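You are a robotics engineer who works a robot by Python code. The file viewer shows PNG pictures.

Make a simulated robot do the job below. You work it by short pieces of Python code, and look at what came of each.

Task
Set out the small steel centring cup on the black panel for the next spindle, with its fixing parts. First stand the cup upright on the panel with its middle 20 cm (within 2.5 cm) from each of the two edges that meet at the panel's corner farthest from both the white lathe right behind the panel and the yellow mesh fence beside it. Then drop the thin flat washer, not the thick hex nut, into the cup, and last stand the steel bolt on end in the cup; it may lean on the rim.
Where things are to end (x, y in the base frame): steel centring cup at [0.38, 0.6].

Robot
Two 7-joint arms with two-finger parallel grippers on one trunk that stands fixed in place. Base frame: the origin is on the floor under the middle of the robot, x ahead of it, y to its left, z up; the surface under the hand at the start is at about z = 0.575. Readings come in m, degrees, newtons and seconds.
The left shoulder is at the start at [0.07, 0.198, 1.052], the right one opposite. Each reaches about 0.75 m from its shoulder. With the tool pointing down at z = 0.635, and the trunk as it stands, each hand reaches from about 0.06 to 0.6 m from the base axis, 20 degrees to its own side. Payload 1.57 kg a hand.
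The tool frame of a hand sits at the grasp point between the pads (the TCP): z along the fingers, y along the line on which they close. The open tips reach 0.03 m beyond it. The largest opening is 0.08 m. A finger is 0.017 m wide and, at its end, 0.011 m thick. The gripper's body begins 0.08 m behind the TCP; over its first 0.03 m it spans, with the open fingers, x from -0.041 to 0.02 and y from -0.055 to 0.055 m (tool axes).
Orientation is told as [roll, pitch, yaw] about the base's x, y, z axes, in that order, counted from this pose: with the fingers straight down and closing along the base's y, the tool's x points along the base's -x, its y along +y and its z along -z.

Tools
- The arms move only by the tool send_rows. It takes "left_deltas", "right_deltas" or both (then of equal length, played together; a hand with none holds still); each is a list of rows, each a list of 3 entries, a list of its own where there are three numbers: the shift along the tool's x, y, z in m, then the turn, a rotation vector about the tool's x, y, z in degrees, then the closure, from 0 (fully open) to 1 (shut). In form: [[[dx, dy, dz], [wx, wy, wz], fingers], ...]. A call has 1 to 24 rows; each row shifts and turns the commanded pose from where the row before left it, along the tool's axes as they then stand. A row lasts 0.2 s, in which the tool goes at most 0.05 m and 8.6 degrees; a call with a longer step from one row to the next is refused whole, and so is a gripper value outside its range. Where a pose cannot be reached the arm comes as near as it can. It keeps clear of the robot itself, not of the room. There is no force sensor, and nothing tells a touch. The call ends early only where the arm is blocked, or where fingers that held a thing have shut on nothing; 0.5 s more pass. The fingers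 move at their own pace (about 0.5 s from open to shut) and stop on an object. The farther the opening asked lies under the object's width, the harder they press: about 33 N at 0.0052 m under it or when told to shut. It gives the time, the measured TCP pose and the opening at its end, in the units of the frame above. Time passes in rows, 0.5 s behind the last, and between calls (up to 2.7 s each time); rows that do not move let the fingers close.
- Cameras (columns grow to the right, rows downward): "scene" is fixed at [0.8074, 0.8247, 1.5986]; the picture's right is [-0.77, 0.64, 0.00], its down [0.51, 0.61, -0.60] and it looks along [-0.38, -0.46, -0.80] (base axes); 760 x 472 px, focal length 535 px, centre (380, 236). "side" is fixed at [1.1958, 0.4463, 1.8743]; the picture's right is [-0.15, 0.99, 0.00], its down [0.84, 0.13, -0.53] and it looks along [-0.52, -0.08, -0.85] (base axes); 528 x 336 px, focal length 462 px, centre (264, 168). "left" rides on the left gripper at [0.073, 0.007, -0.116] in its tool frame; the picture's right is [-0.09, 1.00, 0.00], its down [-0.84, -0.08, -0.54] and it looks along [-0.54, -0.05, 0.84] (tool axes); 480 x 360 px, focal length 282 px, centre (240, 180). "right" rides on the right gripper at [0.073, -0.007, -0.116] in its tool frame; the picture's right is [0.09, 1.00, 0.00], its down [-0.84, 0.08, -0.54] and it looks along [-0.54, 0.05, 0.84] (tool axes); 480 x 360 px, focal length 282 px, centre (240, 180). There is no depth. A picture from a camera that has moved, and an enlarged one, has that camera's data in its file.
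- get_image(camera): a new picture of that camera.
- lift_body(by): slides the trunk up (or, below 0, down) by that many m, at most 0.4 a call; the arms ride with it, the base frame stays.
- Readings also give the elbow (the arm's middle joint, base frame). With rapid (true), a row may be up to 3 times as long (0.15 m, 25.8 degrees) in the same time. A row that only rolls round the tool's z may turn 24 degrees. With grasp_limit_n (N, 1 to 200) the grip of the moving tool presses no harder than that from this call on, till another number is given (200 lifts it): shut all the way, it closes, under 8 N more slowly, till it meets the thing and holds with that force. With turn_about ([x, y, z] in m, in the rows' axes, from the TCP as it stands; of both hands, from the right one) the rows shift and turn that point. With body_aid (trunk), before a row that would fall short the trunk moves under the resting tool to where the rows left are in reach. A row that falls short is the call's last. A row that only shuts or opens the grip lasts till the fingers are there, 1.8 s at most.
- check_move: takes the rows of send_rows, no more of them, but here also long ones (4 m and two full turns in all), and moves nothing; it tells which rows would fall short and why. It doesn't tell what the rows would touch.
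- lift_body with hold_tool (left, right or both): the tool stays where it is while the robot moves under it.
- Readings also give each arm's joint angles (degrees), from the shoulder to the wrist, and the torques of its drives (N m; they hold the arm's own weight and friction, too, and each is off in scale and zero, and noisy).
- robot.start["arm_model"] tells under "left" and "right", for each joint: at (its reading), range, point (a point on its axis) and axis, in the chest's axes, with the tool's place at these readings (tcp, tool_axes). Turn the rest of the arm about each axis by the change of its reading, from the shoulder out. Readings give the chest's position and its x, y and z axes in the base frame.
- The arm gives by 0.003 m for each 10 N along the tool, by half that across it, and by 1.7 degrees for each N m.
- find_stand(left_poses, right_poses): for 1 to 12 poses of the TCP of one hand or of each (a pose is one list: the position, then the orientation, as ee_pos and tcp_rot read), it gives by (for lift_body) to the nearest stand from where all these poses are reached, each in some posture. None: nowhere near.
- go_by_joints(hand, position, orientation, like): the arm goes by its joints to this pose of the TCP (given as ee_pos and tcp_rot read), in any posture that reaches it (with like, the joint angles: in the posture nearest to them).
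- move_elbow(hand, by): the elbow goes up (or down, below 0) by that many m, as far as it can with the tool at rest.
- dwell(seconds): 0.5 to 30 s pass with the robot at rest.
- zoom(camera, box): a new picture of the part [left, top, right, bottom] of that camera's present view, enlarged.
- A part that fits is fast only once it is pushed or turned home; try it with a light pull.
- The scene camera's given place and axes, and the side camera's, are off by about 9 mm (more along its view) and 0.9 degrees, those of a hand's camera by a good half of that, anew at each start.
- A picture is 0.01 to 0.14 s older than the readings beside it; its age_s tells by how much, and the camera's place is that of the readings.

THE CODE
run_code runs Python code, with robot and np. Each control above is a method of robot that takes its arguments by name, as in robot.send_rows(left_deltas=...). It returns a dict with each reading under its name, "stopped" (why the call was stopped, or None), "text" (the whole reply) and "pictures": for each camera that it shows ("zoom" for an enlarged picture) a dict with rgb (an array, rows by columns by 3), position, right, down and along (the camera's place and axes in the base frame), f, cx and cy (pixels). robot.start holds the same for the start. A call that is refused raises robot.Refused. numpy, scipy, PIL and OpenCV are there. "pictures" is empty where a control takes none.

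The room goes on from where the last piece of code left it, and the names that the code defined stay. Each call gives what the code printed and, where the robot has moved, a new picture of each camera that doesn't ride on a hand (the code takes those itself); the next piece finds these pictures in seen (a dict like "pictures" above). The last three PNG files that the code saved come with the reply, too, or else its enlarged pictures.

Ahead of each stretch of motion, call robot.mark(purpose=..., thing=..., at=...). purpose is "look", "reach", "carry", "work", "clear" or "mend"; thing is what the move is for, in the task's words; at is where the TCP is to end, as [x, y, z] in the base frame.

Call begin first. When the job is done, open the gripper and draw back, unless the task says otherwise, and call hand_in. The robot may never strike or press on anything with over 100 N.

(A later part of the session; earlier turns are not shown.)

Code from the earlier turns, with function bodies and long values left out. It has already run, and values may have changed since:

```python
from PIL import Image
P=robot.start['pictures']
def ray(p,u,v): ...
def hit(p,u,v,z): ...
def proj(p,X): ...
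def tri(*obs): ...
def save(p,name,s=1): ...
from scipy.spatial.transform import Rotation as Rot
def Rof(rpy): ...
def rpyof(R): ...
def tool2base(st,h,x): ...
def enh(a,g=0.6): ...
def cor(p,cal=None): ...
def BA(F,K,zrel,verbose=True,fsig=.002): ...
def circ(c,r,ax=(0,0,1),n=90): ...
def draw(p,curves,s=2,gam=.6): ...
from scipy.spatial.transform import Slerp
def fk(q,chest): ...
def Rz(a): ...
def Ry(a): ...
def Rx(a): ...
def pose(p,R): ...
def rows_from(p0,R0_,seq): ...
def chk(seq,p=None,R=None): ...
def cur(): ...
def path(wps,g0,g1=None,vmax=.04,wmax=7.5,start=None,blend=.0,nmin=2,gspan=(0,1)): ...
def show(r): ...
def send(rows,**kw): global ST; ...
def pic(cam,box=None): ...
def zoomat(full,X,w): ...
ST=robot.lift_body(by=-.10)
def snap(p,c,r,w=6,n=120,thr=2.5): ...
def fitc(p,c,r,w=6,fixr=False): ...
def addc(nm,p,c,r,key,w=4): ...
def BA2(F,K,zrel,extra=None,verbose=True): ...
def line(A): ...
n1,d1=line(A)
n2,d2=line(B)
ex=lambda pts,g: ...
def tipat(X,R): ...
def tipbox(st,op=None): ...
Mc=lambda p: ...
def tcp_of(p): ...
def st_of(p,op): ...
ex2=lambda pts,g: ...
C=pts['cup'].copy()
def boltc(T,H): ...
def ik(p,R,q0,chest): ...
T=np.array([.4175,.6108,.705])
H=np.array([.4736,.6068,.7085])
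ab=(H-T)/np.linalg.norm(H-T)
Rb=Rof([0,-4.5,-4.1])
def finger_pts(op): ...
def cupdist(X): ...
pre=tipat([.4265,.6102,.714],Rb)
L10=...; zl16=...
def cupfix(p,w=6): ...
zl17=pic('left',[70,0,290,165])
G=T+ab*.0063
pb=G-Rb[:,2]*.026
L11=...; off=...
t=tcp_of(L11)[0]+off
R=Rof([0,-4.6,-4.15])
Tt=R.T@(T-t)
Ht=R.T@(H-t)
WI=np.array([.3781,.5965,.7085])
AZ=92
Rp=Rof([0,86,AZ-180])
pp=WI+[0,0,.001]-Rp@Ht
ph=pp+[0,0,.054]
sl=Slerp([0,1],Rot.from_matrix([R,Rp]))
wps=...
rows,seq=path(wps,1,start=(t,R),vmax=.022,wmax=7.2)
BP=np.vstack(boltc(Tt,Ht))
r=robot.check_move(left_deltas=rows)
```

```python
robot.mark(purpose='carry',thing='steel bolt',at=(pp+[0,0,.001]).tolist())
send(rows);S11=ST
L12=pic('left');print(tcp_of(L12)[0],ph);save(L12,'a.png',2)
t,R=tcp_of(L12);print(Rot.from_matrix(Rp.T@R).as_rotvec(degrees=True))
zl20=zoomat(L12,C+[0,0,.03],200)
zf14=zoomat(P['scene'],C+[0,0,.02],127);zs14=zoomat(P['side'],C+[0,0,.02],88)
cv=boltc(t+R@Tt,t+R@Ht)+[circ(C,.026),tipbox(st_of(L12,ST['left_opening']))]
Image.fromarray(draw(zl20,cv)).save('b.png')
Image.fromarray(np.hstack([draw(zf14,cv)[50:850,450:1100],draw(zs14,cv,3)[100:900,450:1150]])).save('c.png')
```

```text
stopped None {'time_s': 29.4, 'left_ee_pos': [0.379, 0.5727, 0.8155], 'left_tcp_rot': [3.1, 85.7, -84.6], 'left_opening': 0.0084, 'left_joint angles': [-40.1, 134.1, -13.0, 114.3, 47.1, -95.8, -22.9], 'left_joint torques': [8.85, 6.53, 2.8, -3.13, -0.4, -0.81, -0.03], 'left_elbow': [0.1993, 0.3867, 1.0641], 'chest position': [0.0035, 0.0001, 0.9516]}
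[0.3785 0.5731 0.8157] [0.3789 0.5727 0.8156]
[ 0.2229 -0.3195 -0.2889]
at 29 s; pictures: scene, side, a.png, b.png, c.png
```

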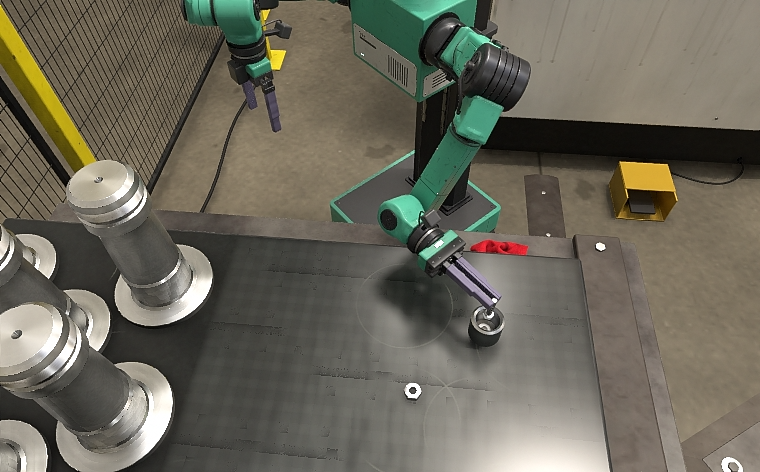

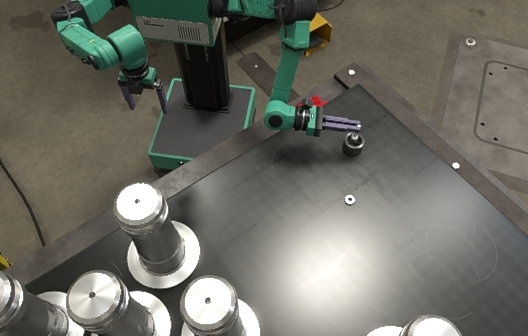

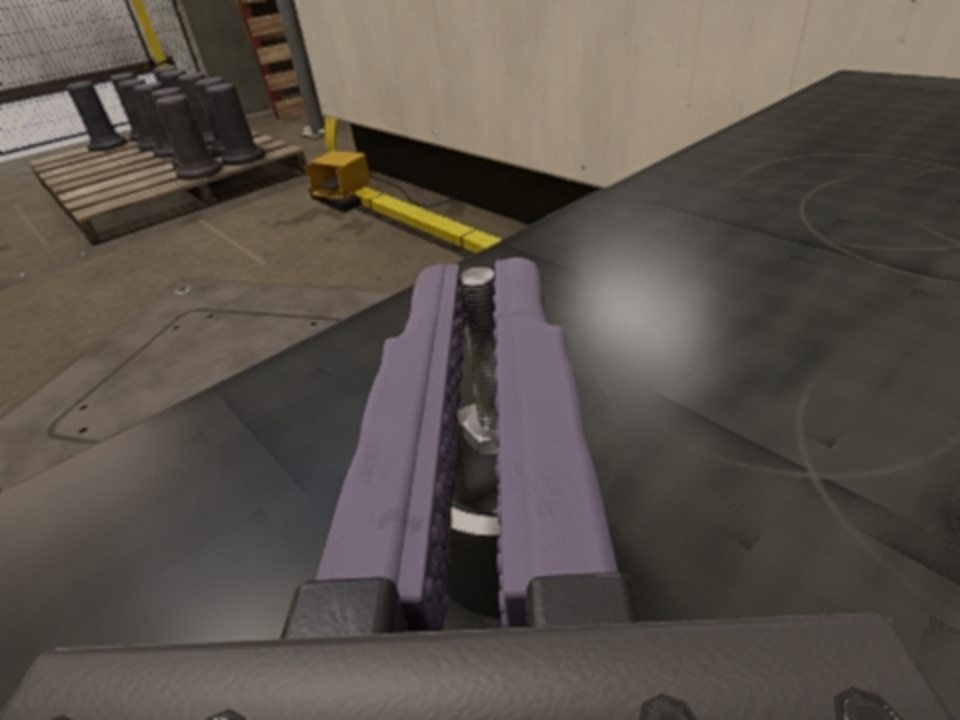

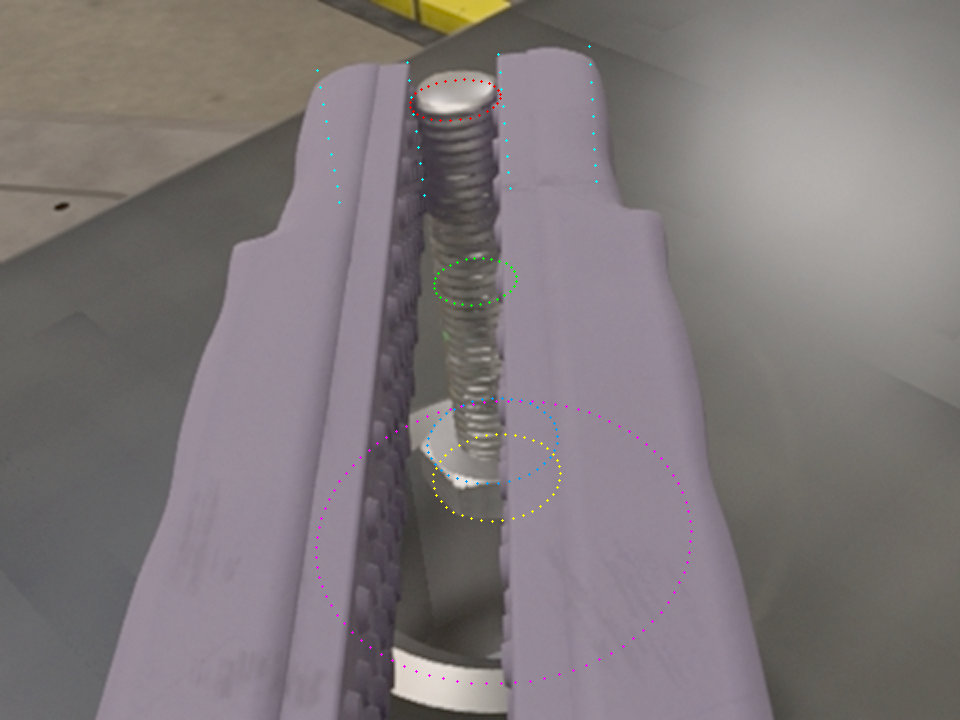

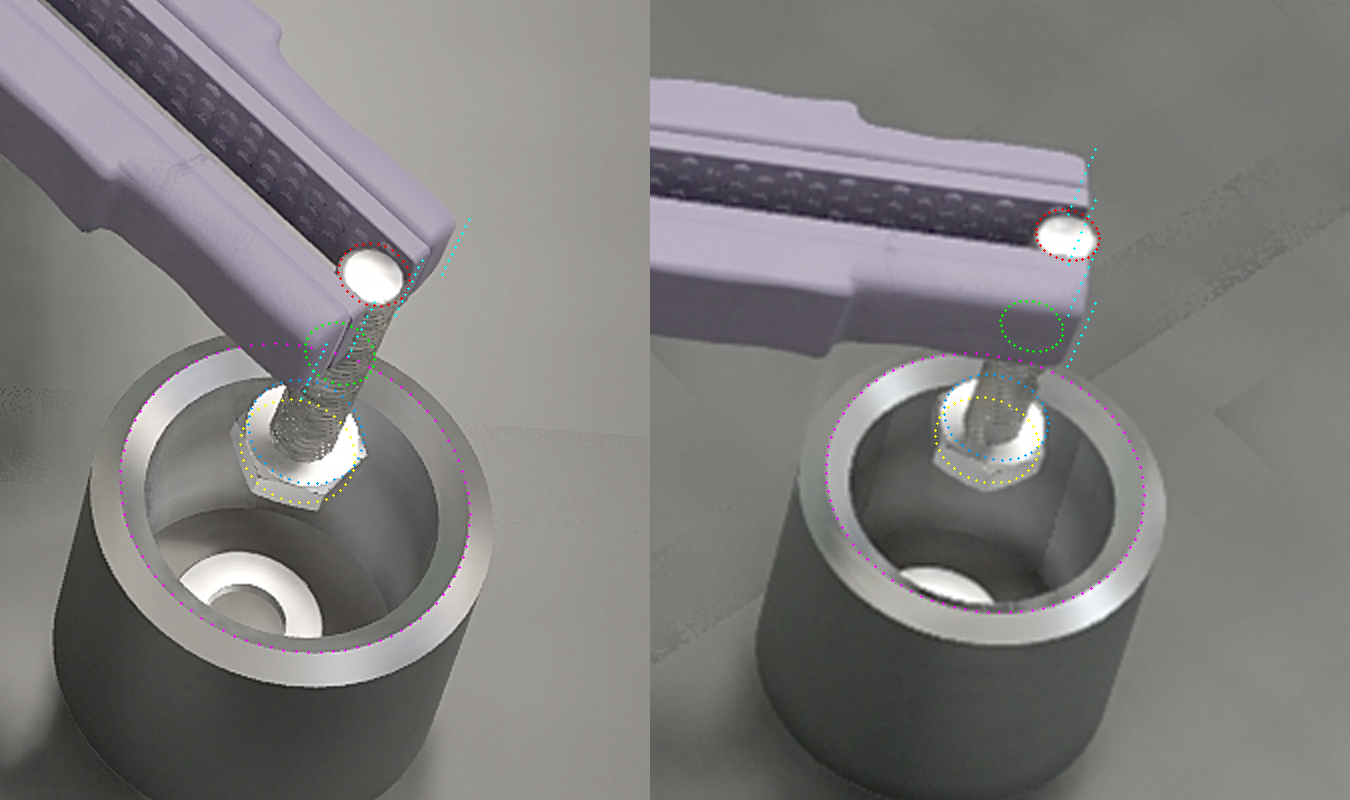

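```python
t=(tcp_of(L12)[0]+cur()[0])/2
rows,seq=path([(t+[0,0,-.0532],R)],1,start=(t,R),vmax=.012)
r=robot.check_move(left_deltas=rows);print(len(rows),r['text'])
if 'every row' in r['text']:
    send(rows);S12=ST
    L13=pic('left');t,R=tcp_of(L13);print(t,t+R@Ht,t+R@Tt);save(L13,'a.png',2)
    zl21=zoomat(L13,C,200)
    zf15=zoomat(P['scene'],C+[0,0,.02],127);zs15=zoomat(P['side'],C+[0,0,.02],88)
    cv=boltc(t+R@Tt,t+R@Ht)+[circ(C,.026),tipbox(st_of(L13,ST['left_opening']))]
    Image.fromarray(draw(zl21,cv)).save('b.png')
    Image.fromarray(np.hstack([draw(zf15,cv)[50:850,450:1100],draw(zs15,cv,3)[100:900,450:1150]])).save('c.png')
```

```text
6 every row is in reach
stopped None {'time_s': 30.8, 'left_ee_pos': [0.3791, 0.5725, 0.7635], 'left_tcp_rot': [3.5, 85.7, -84.2], 'left_opening': 0.0084, 'left_joint angles': [-54.3, 133.1, -6.6, 108.2, 46.8, -95.6, -17.5], 'left_joint torques': [8.07, 4.23, 1.98, -2.68, -0.38, -0.57, 0.01], 'left_elbow': [0.2221, 0.3852, 1.0249], 'chest position': [0.0036, 0.0, 0.9516]}
[0.3791 0.5737 0.7635] [0.3785 0.5973 0.7112] [0.378  0.6004 0.7675]
at 31 s; pictures: scene, side, a.png, b.png, c.png
```

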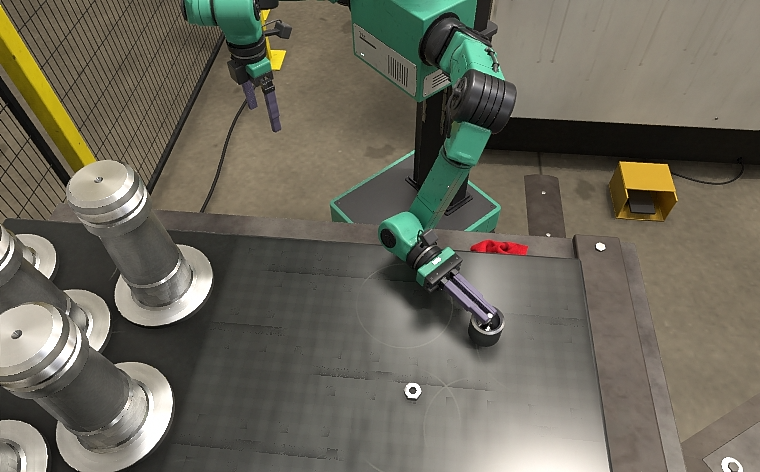

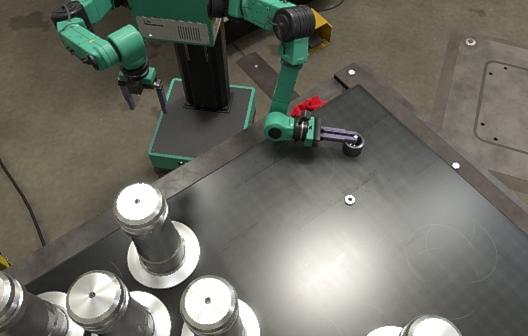

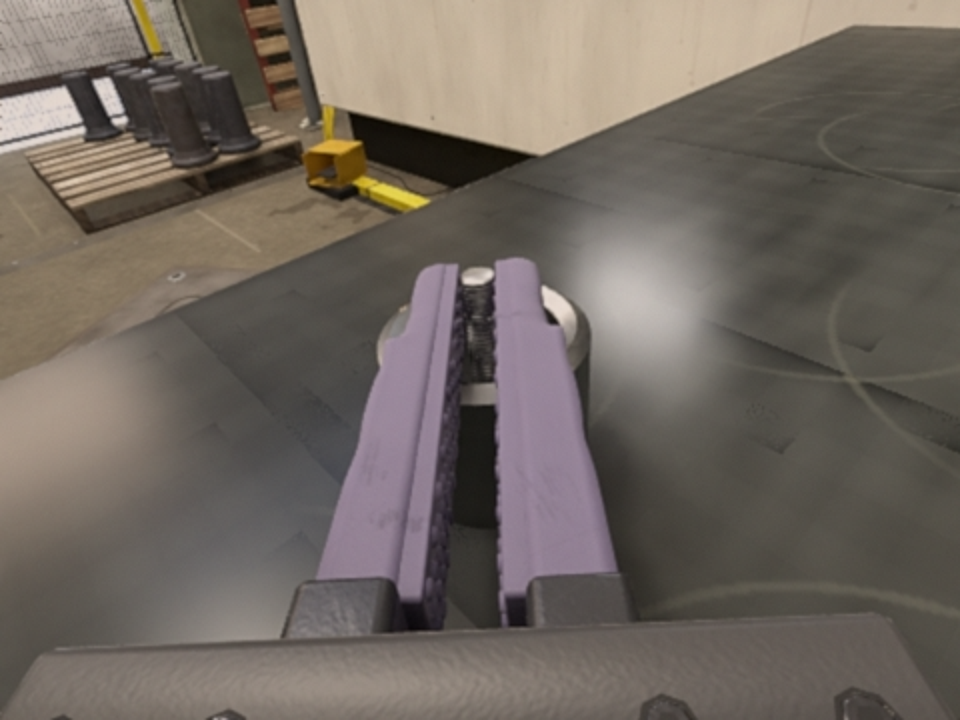

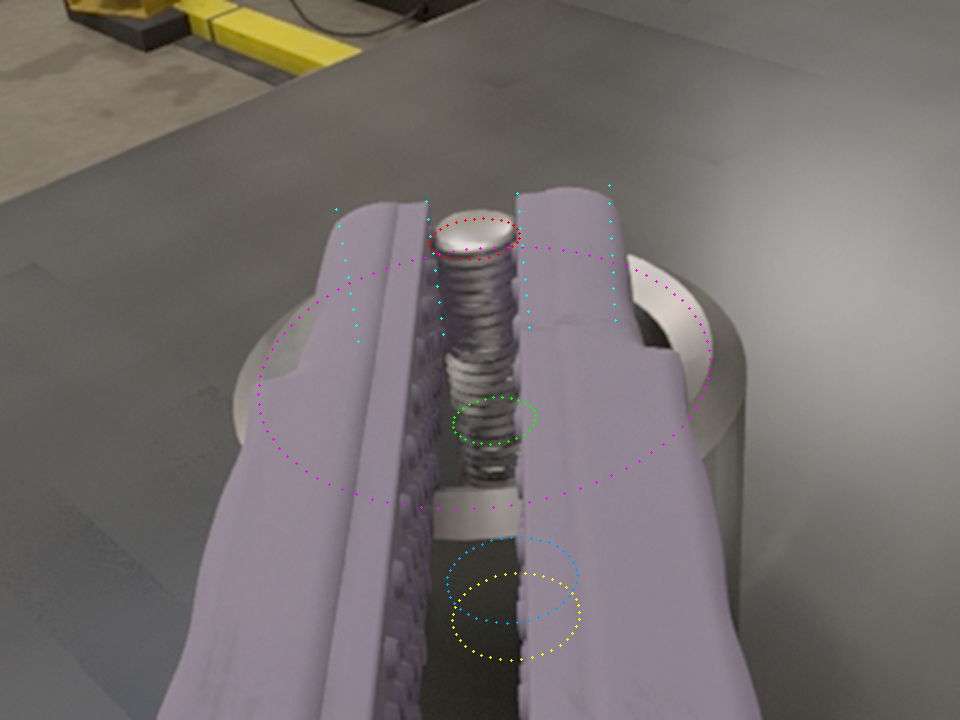

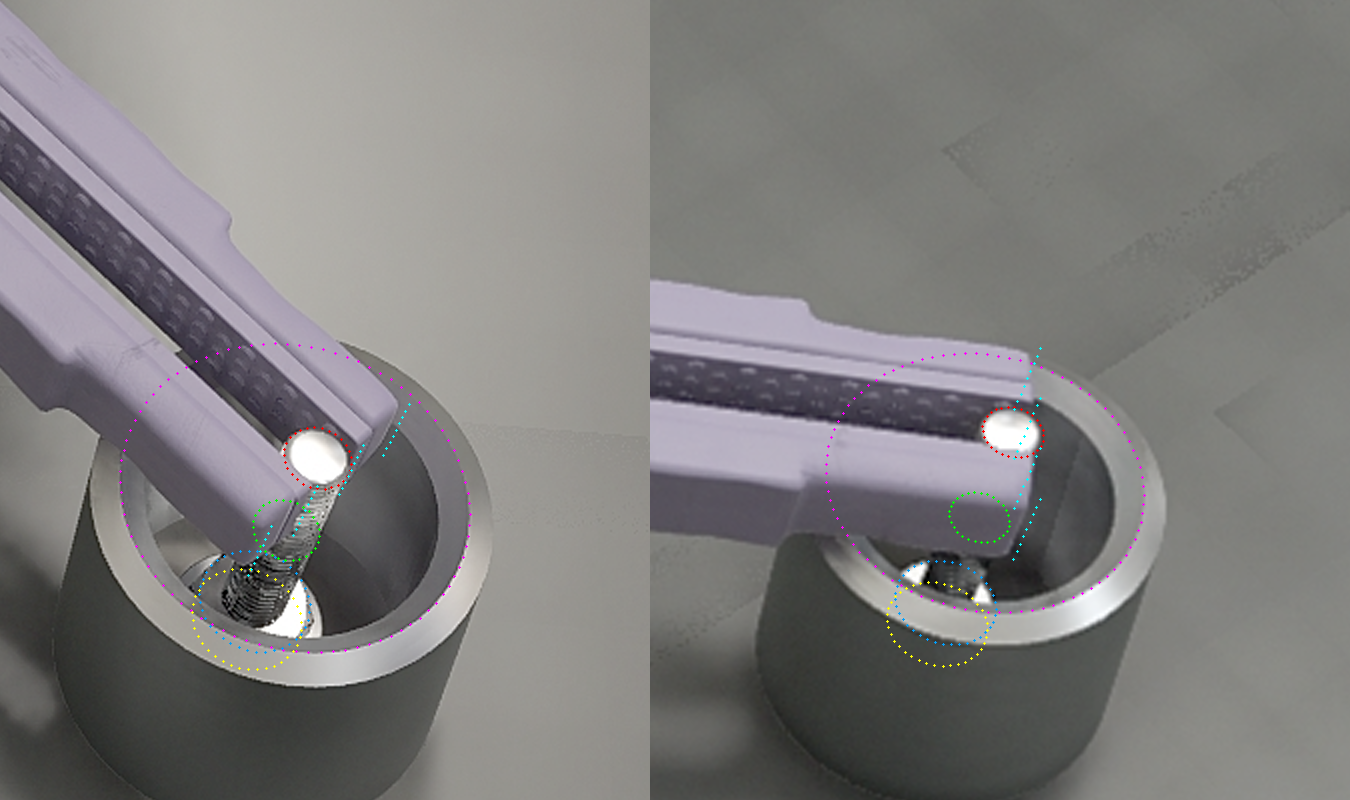

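```python
robot.mark(purpose='clear',thing='steel bolt',at=(t+[0,0,-.0014]).tolist())
rows=rows_from(t,R,[(t+[0,0,-.0014],R,1)])+[[[0,0,0],[0,0,0],.6]]
send(rows);S13=ST
L14=pic('left');t,R=tcp_of(L14);print(t)
zl22=zoomat(L14,C,200)
zf16=zoomat(P['scene'],C+[0,0,.02],127);zs16=zoomat(P['side'],C+[0,0,.02],88)
cv=boltc(WI+[0,0,.0564],WI)+[circ(C,.026)]
Image.fromarray(draw(zl22,cv)).save('b.png')
Image.fromarray(np.hstack([draw(zf16,cv)[50:850,450:1100],draw(zs16,cv,3)[100:900,450:1150]])).save('c.png')
```

```text
stopped None {'time_s': 31.7, 'left_ee_pos': [0.3795, 0.573, 0.7603], 'left_tcp_rot': [2.4, 85.8, -85.3], 'left_opening': 0.0324, 'left_joint angles': [-54.9, 133.1, -6.3, 107.9, 46.9, -95.6, -17.4], 'left_joint torques': [9.14, 3.88, 1.98, -2.35, -0.37, -0.77, 0.05], 'left_elbow': [0.2234, 0.3816, 1.0239], 'chest position': [0.0025, 0.0018, 0.951]}
[0.3793 0.5728 0.7626]
at 32 s; pictures: scene, side, b.png, c.png
```

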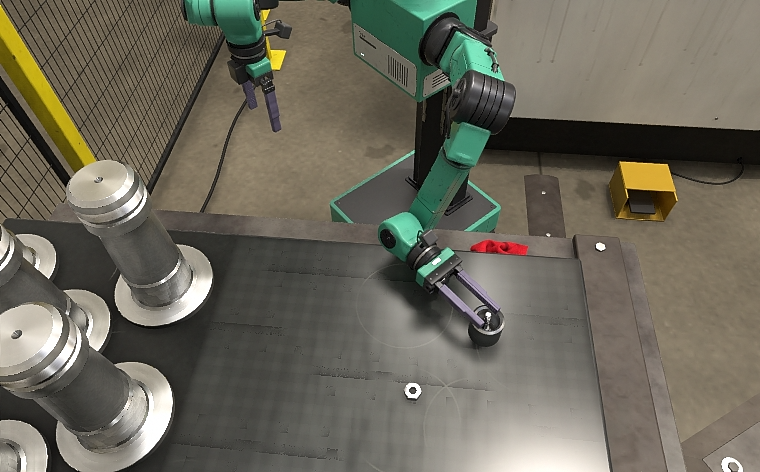

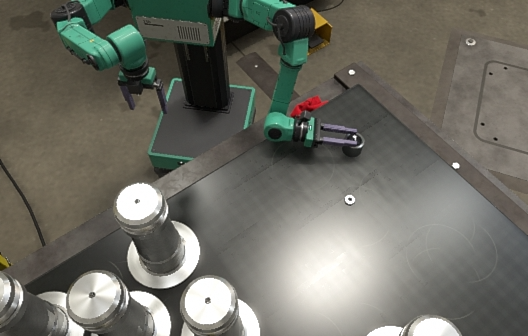

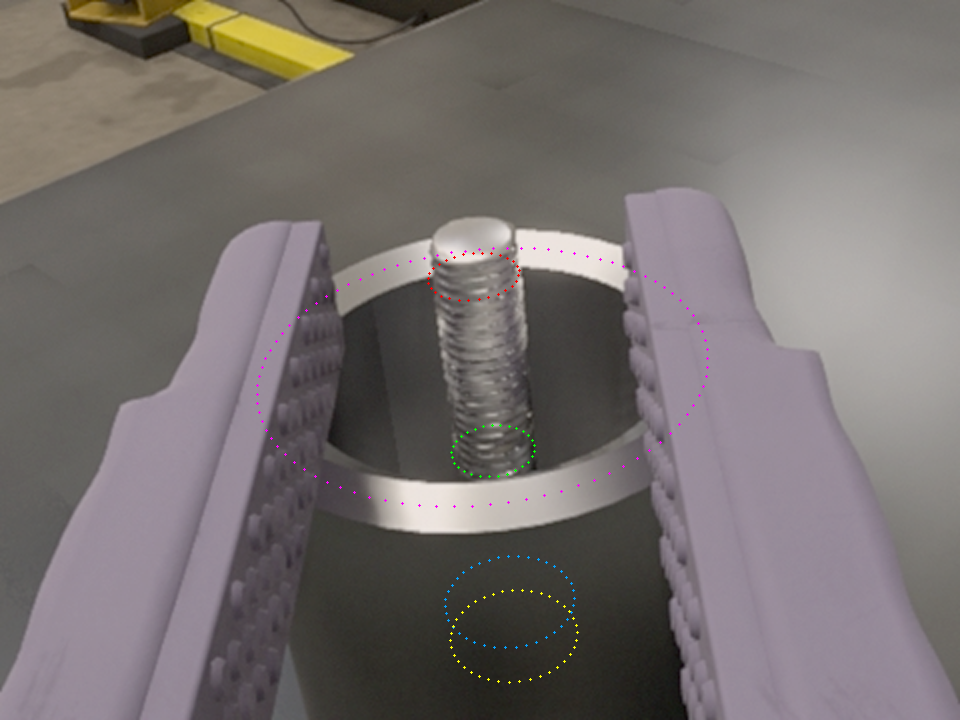

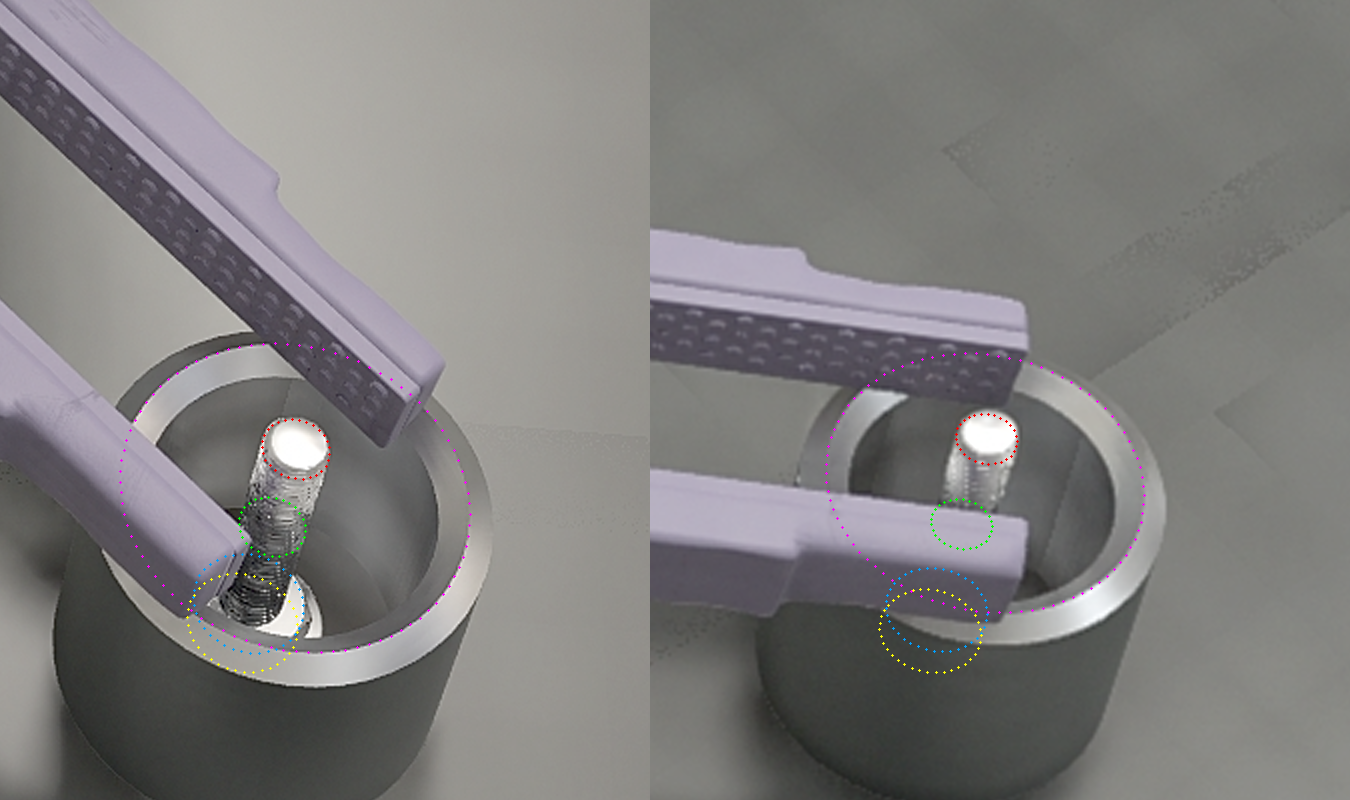

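```python
end=t+[0,-.06,.13]
robot.mark(purpose='clear',thing='steel bolt',at=end.tolist())
rows,seq=path([(t+[0,-.008,.03],R),(end,R)],.6,0,start=(t,R),vmax=.03,gspan=(.1,.8))
r=robot.check_move(left_deltas=rows);print(len(rows),r['text'])
if 'every row' in r['text']:
    send(rows)
    L15=pic('left');save(L15,'a.png',2)
    zf17=zoomat(P['scene'],C,127);zs17=zoomat(P['side'],C,88)
    for p in (zf17,zs17):
        c,rr,*_=fitc(p,C,.026,4);print(c,rr,'edges',n1@c[:2]-d1,n2@c[:2]-d2)
    Image.fromarray(np.hstack([draw(zf17,[])[100:900,450:1100],draw(zs17,[],3)[100:900,450:1150]])).save('c.png')
```

```text
6 every row is in reach
stopped None {'time_s': 33.3, 'left_ee_pos': [0.3788, 0.5126, 0.8909], 'left_tcp_rot': [-1.6, 86.0, -89.7], 'left_opening': 0.08, 'left_joint angles': [-25.6, 138.5, -9.0, 126.5, 54.7, -105.0, -29.6], 'left_joint torques': [7.52, 5.87, 3.37, -3.11, -0.6, -0.8, 0.06], 'left_elbow': [0.1724, 0.3679, 1.105], 'chest position': [0.003, 0.0007, 0.9516]}
[0.3777 0.5983 0.7517] 0.026009060105326155 edges 0.18713985603572758 0.20153493943620798
[0.3776 0.5983 0.7517] 0.026033092325814054 edges 0.18706222388298932 0.20140468292996347
at 33 s; pictures: scene, side, a.png, c.png
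```

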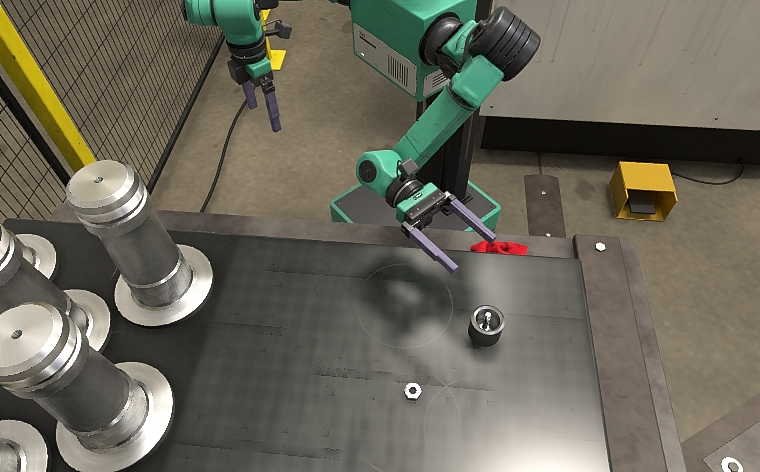

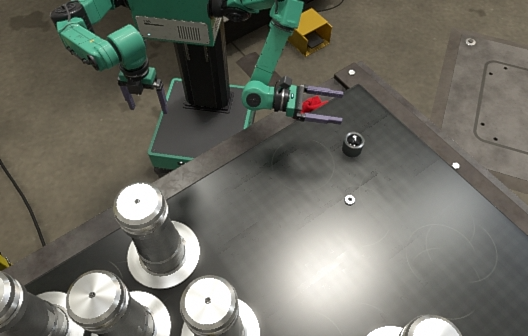

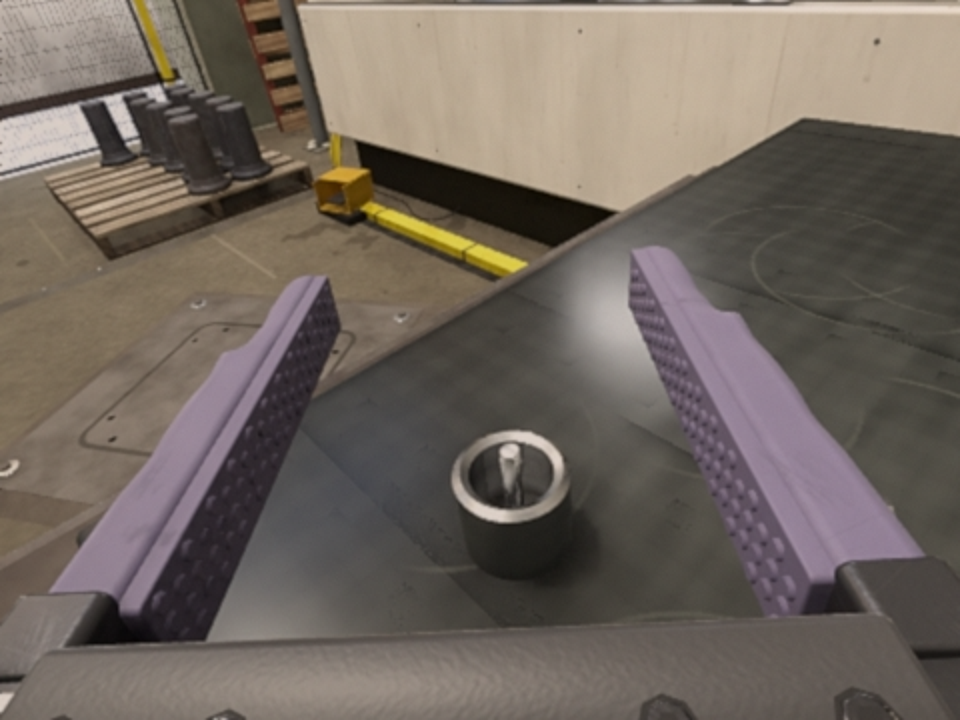

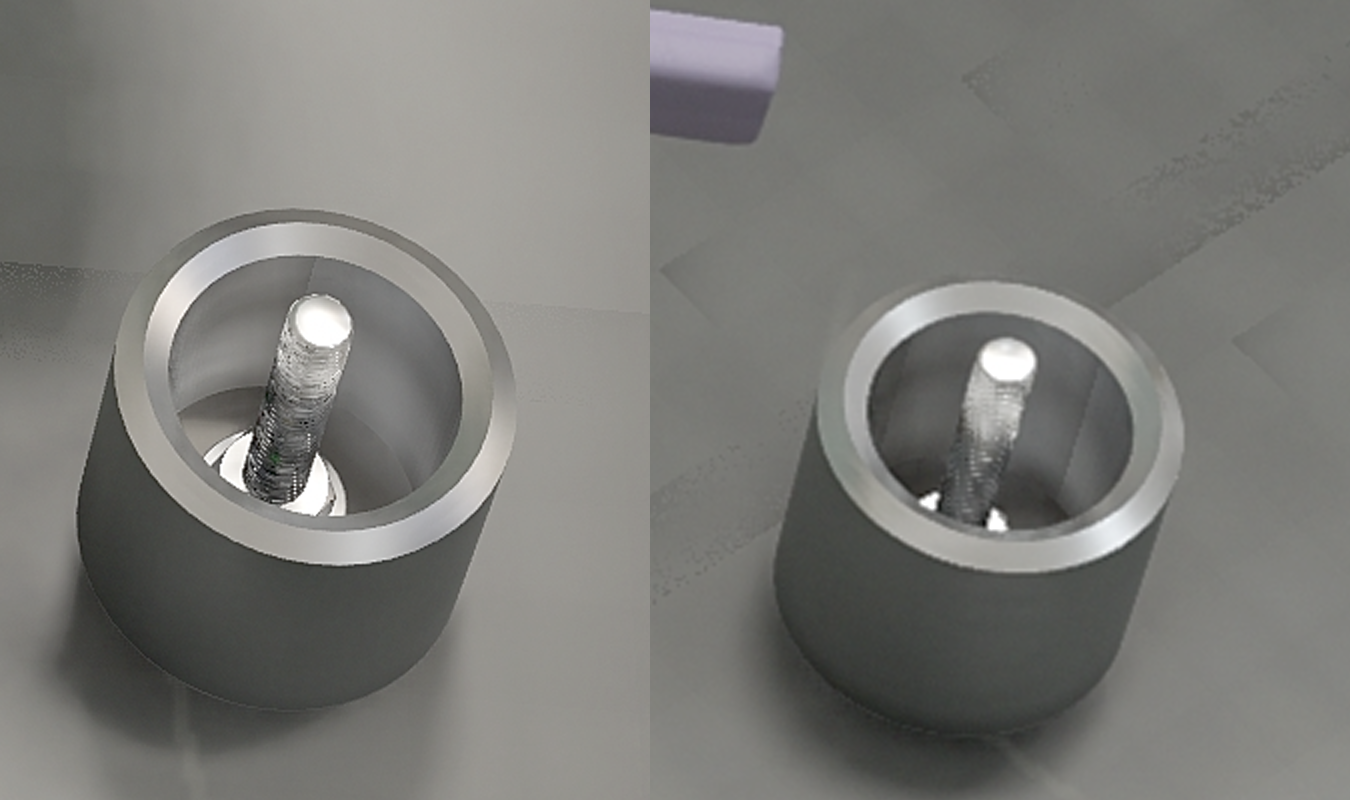

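Request:
hand_in()

```text
Handed in.
```

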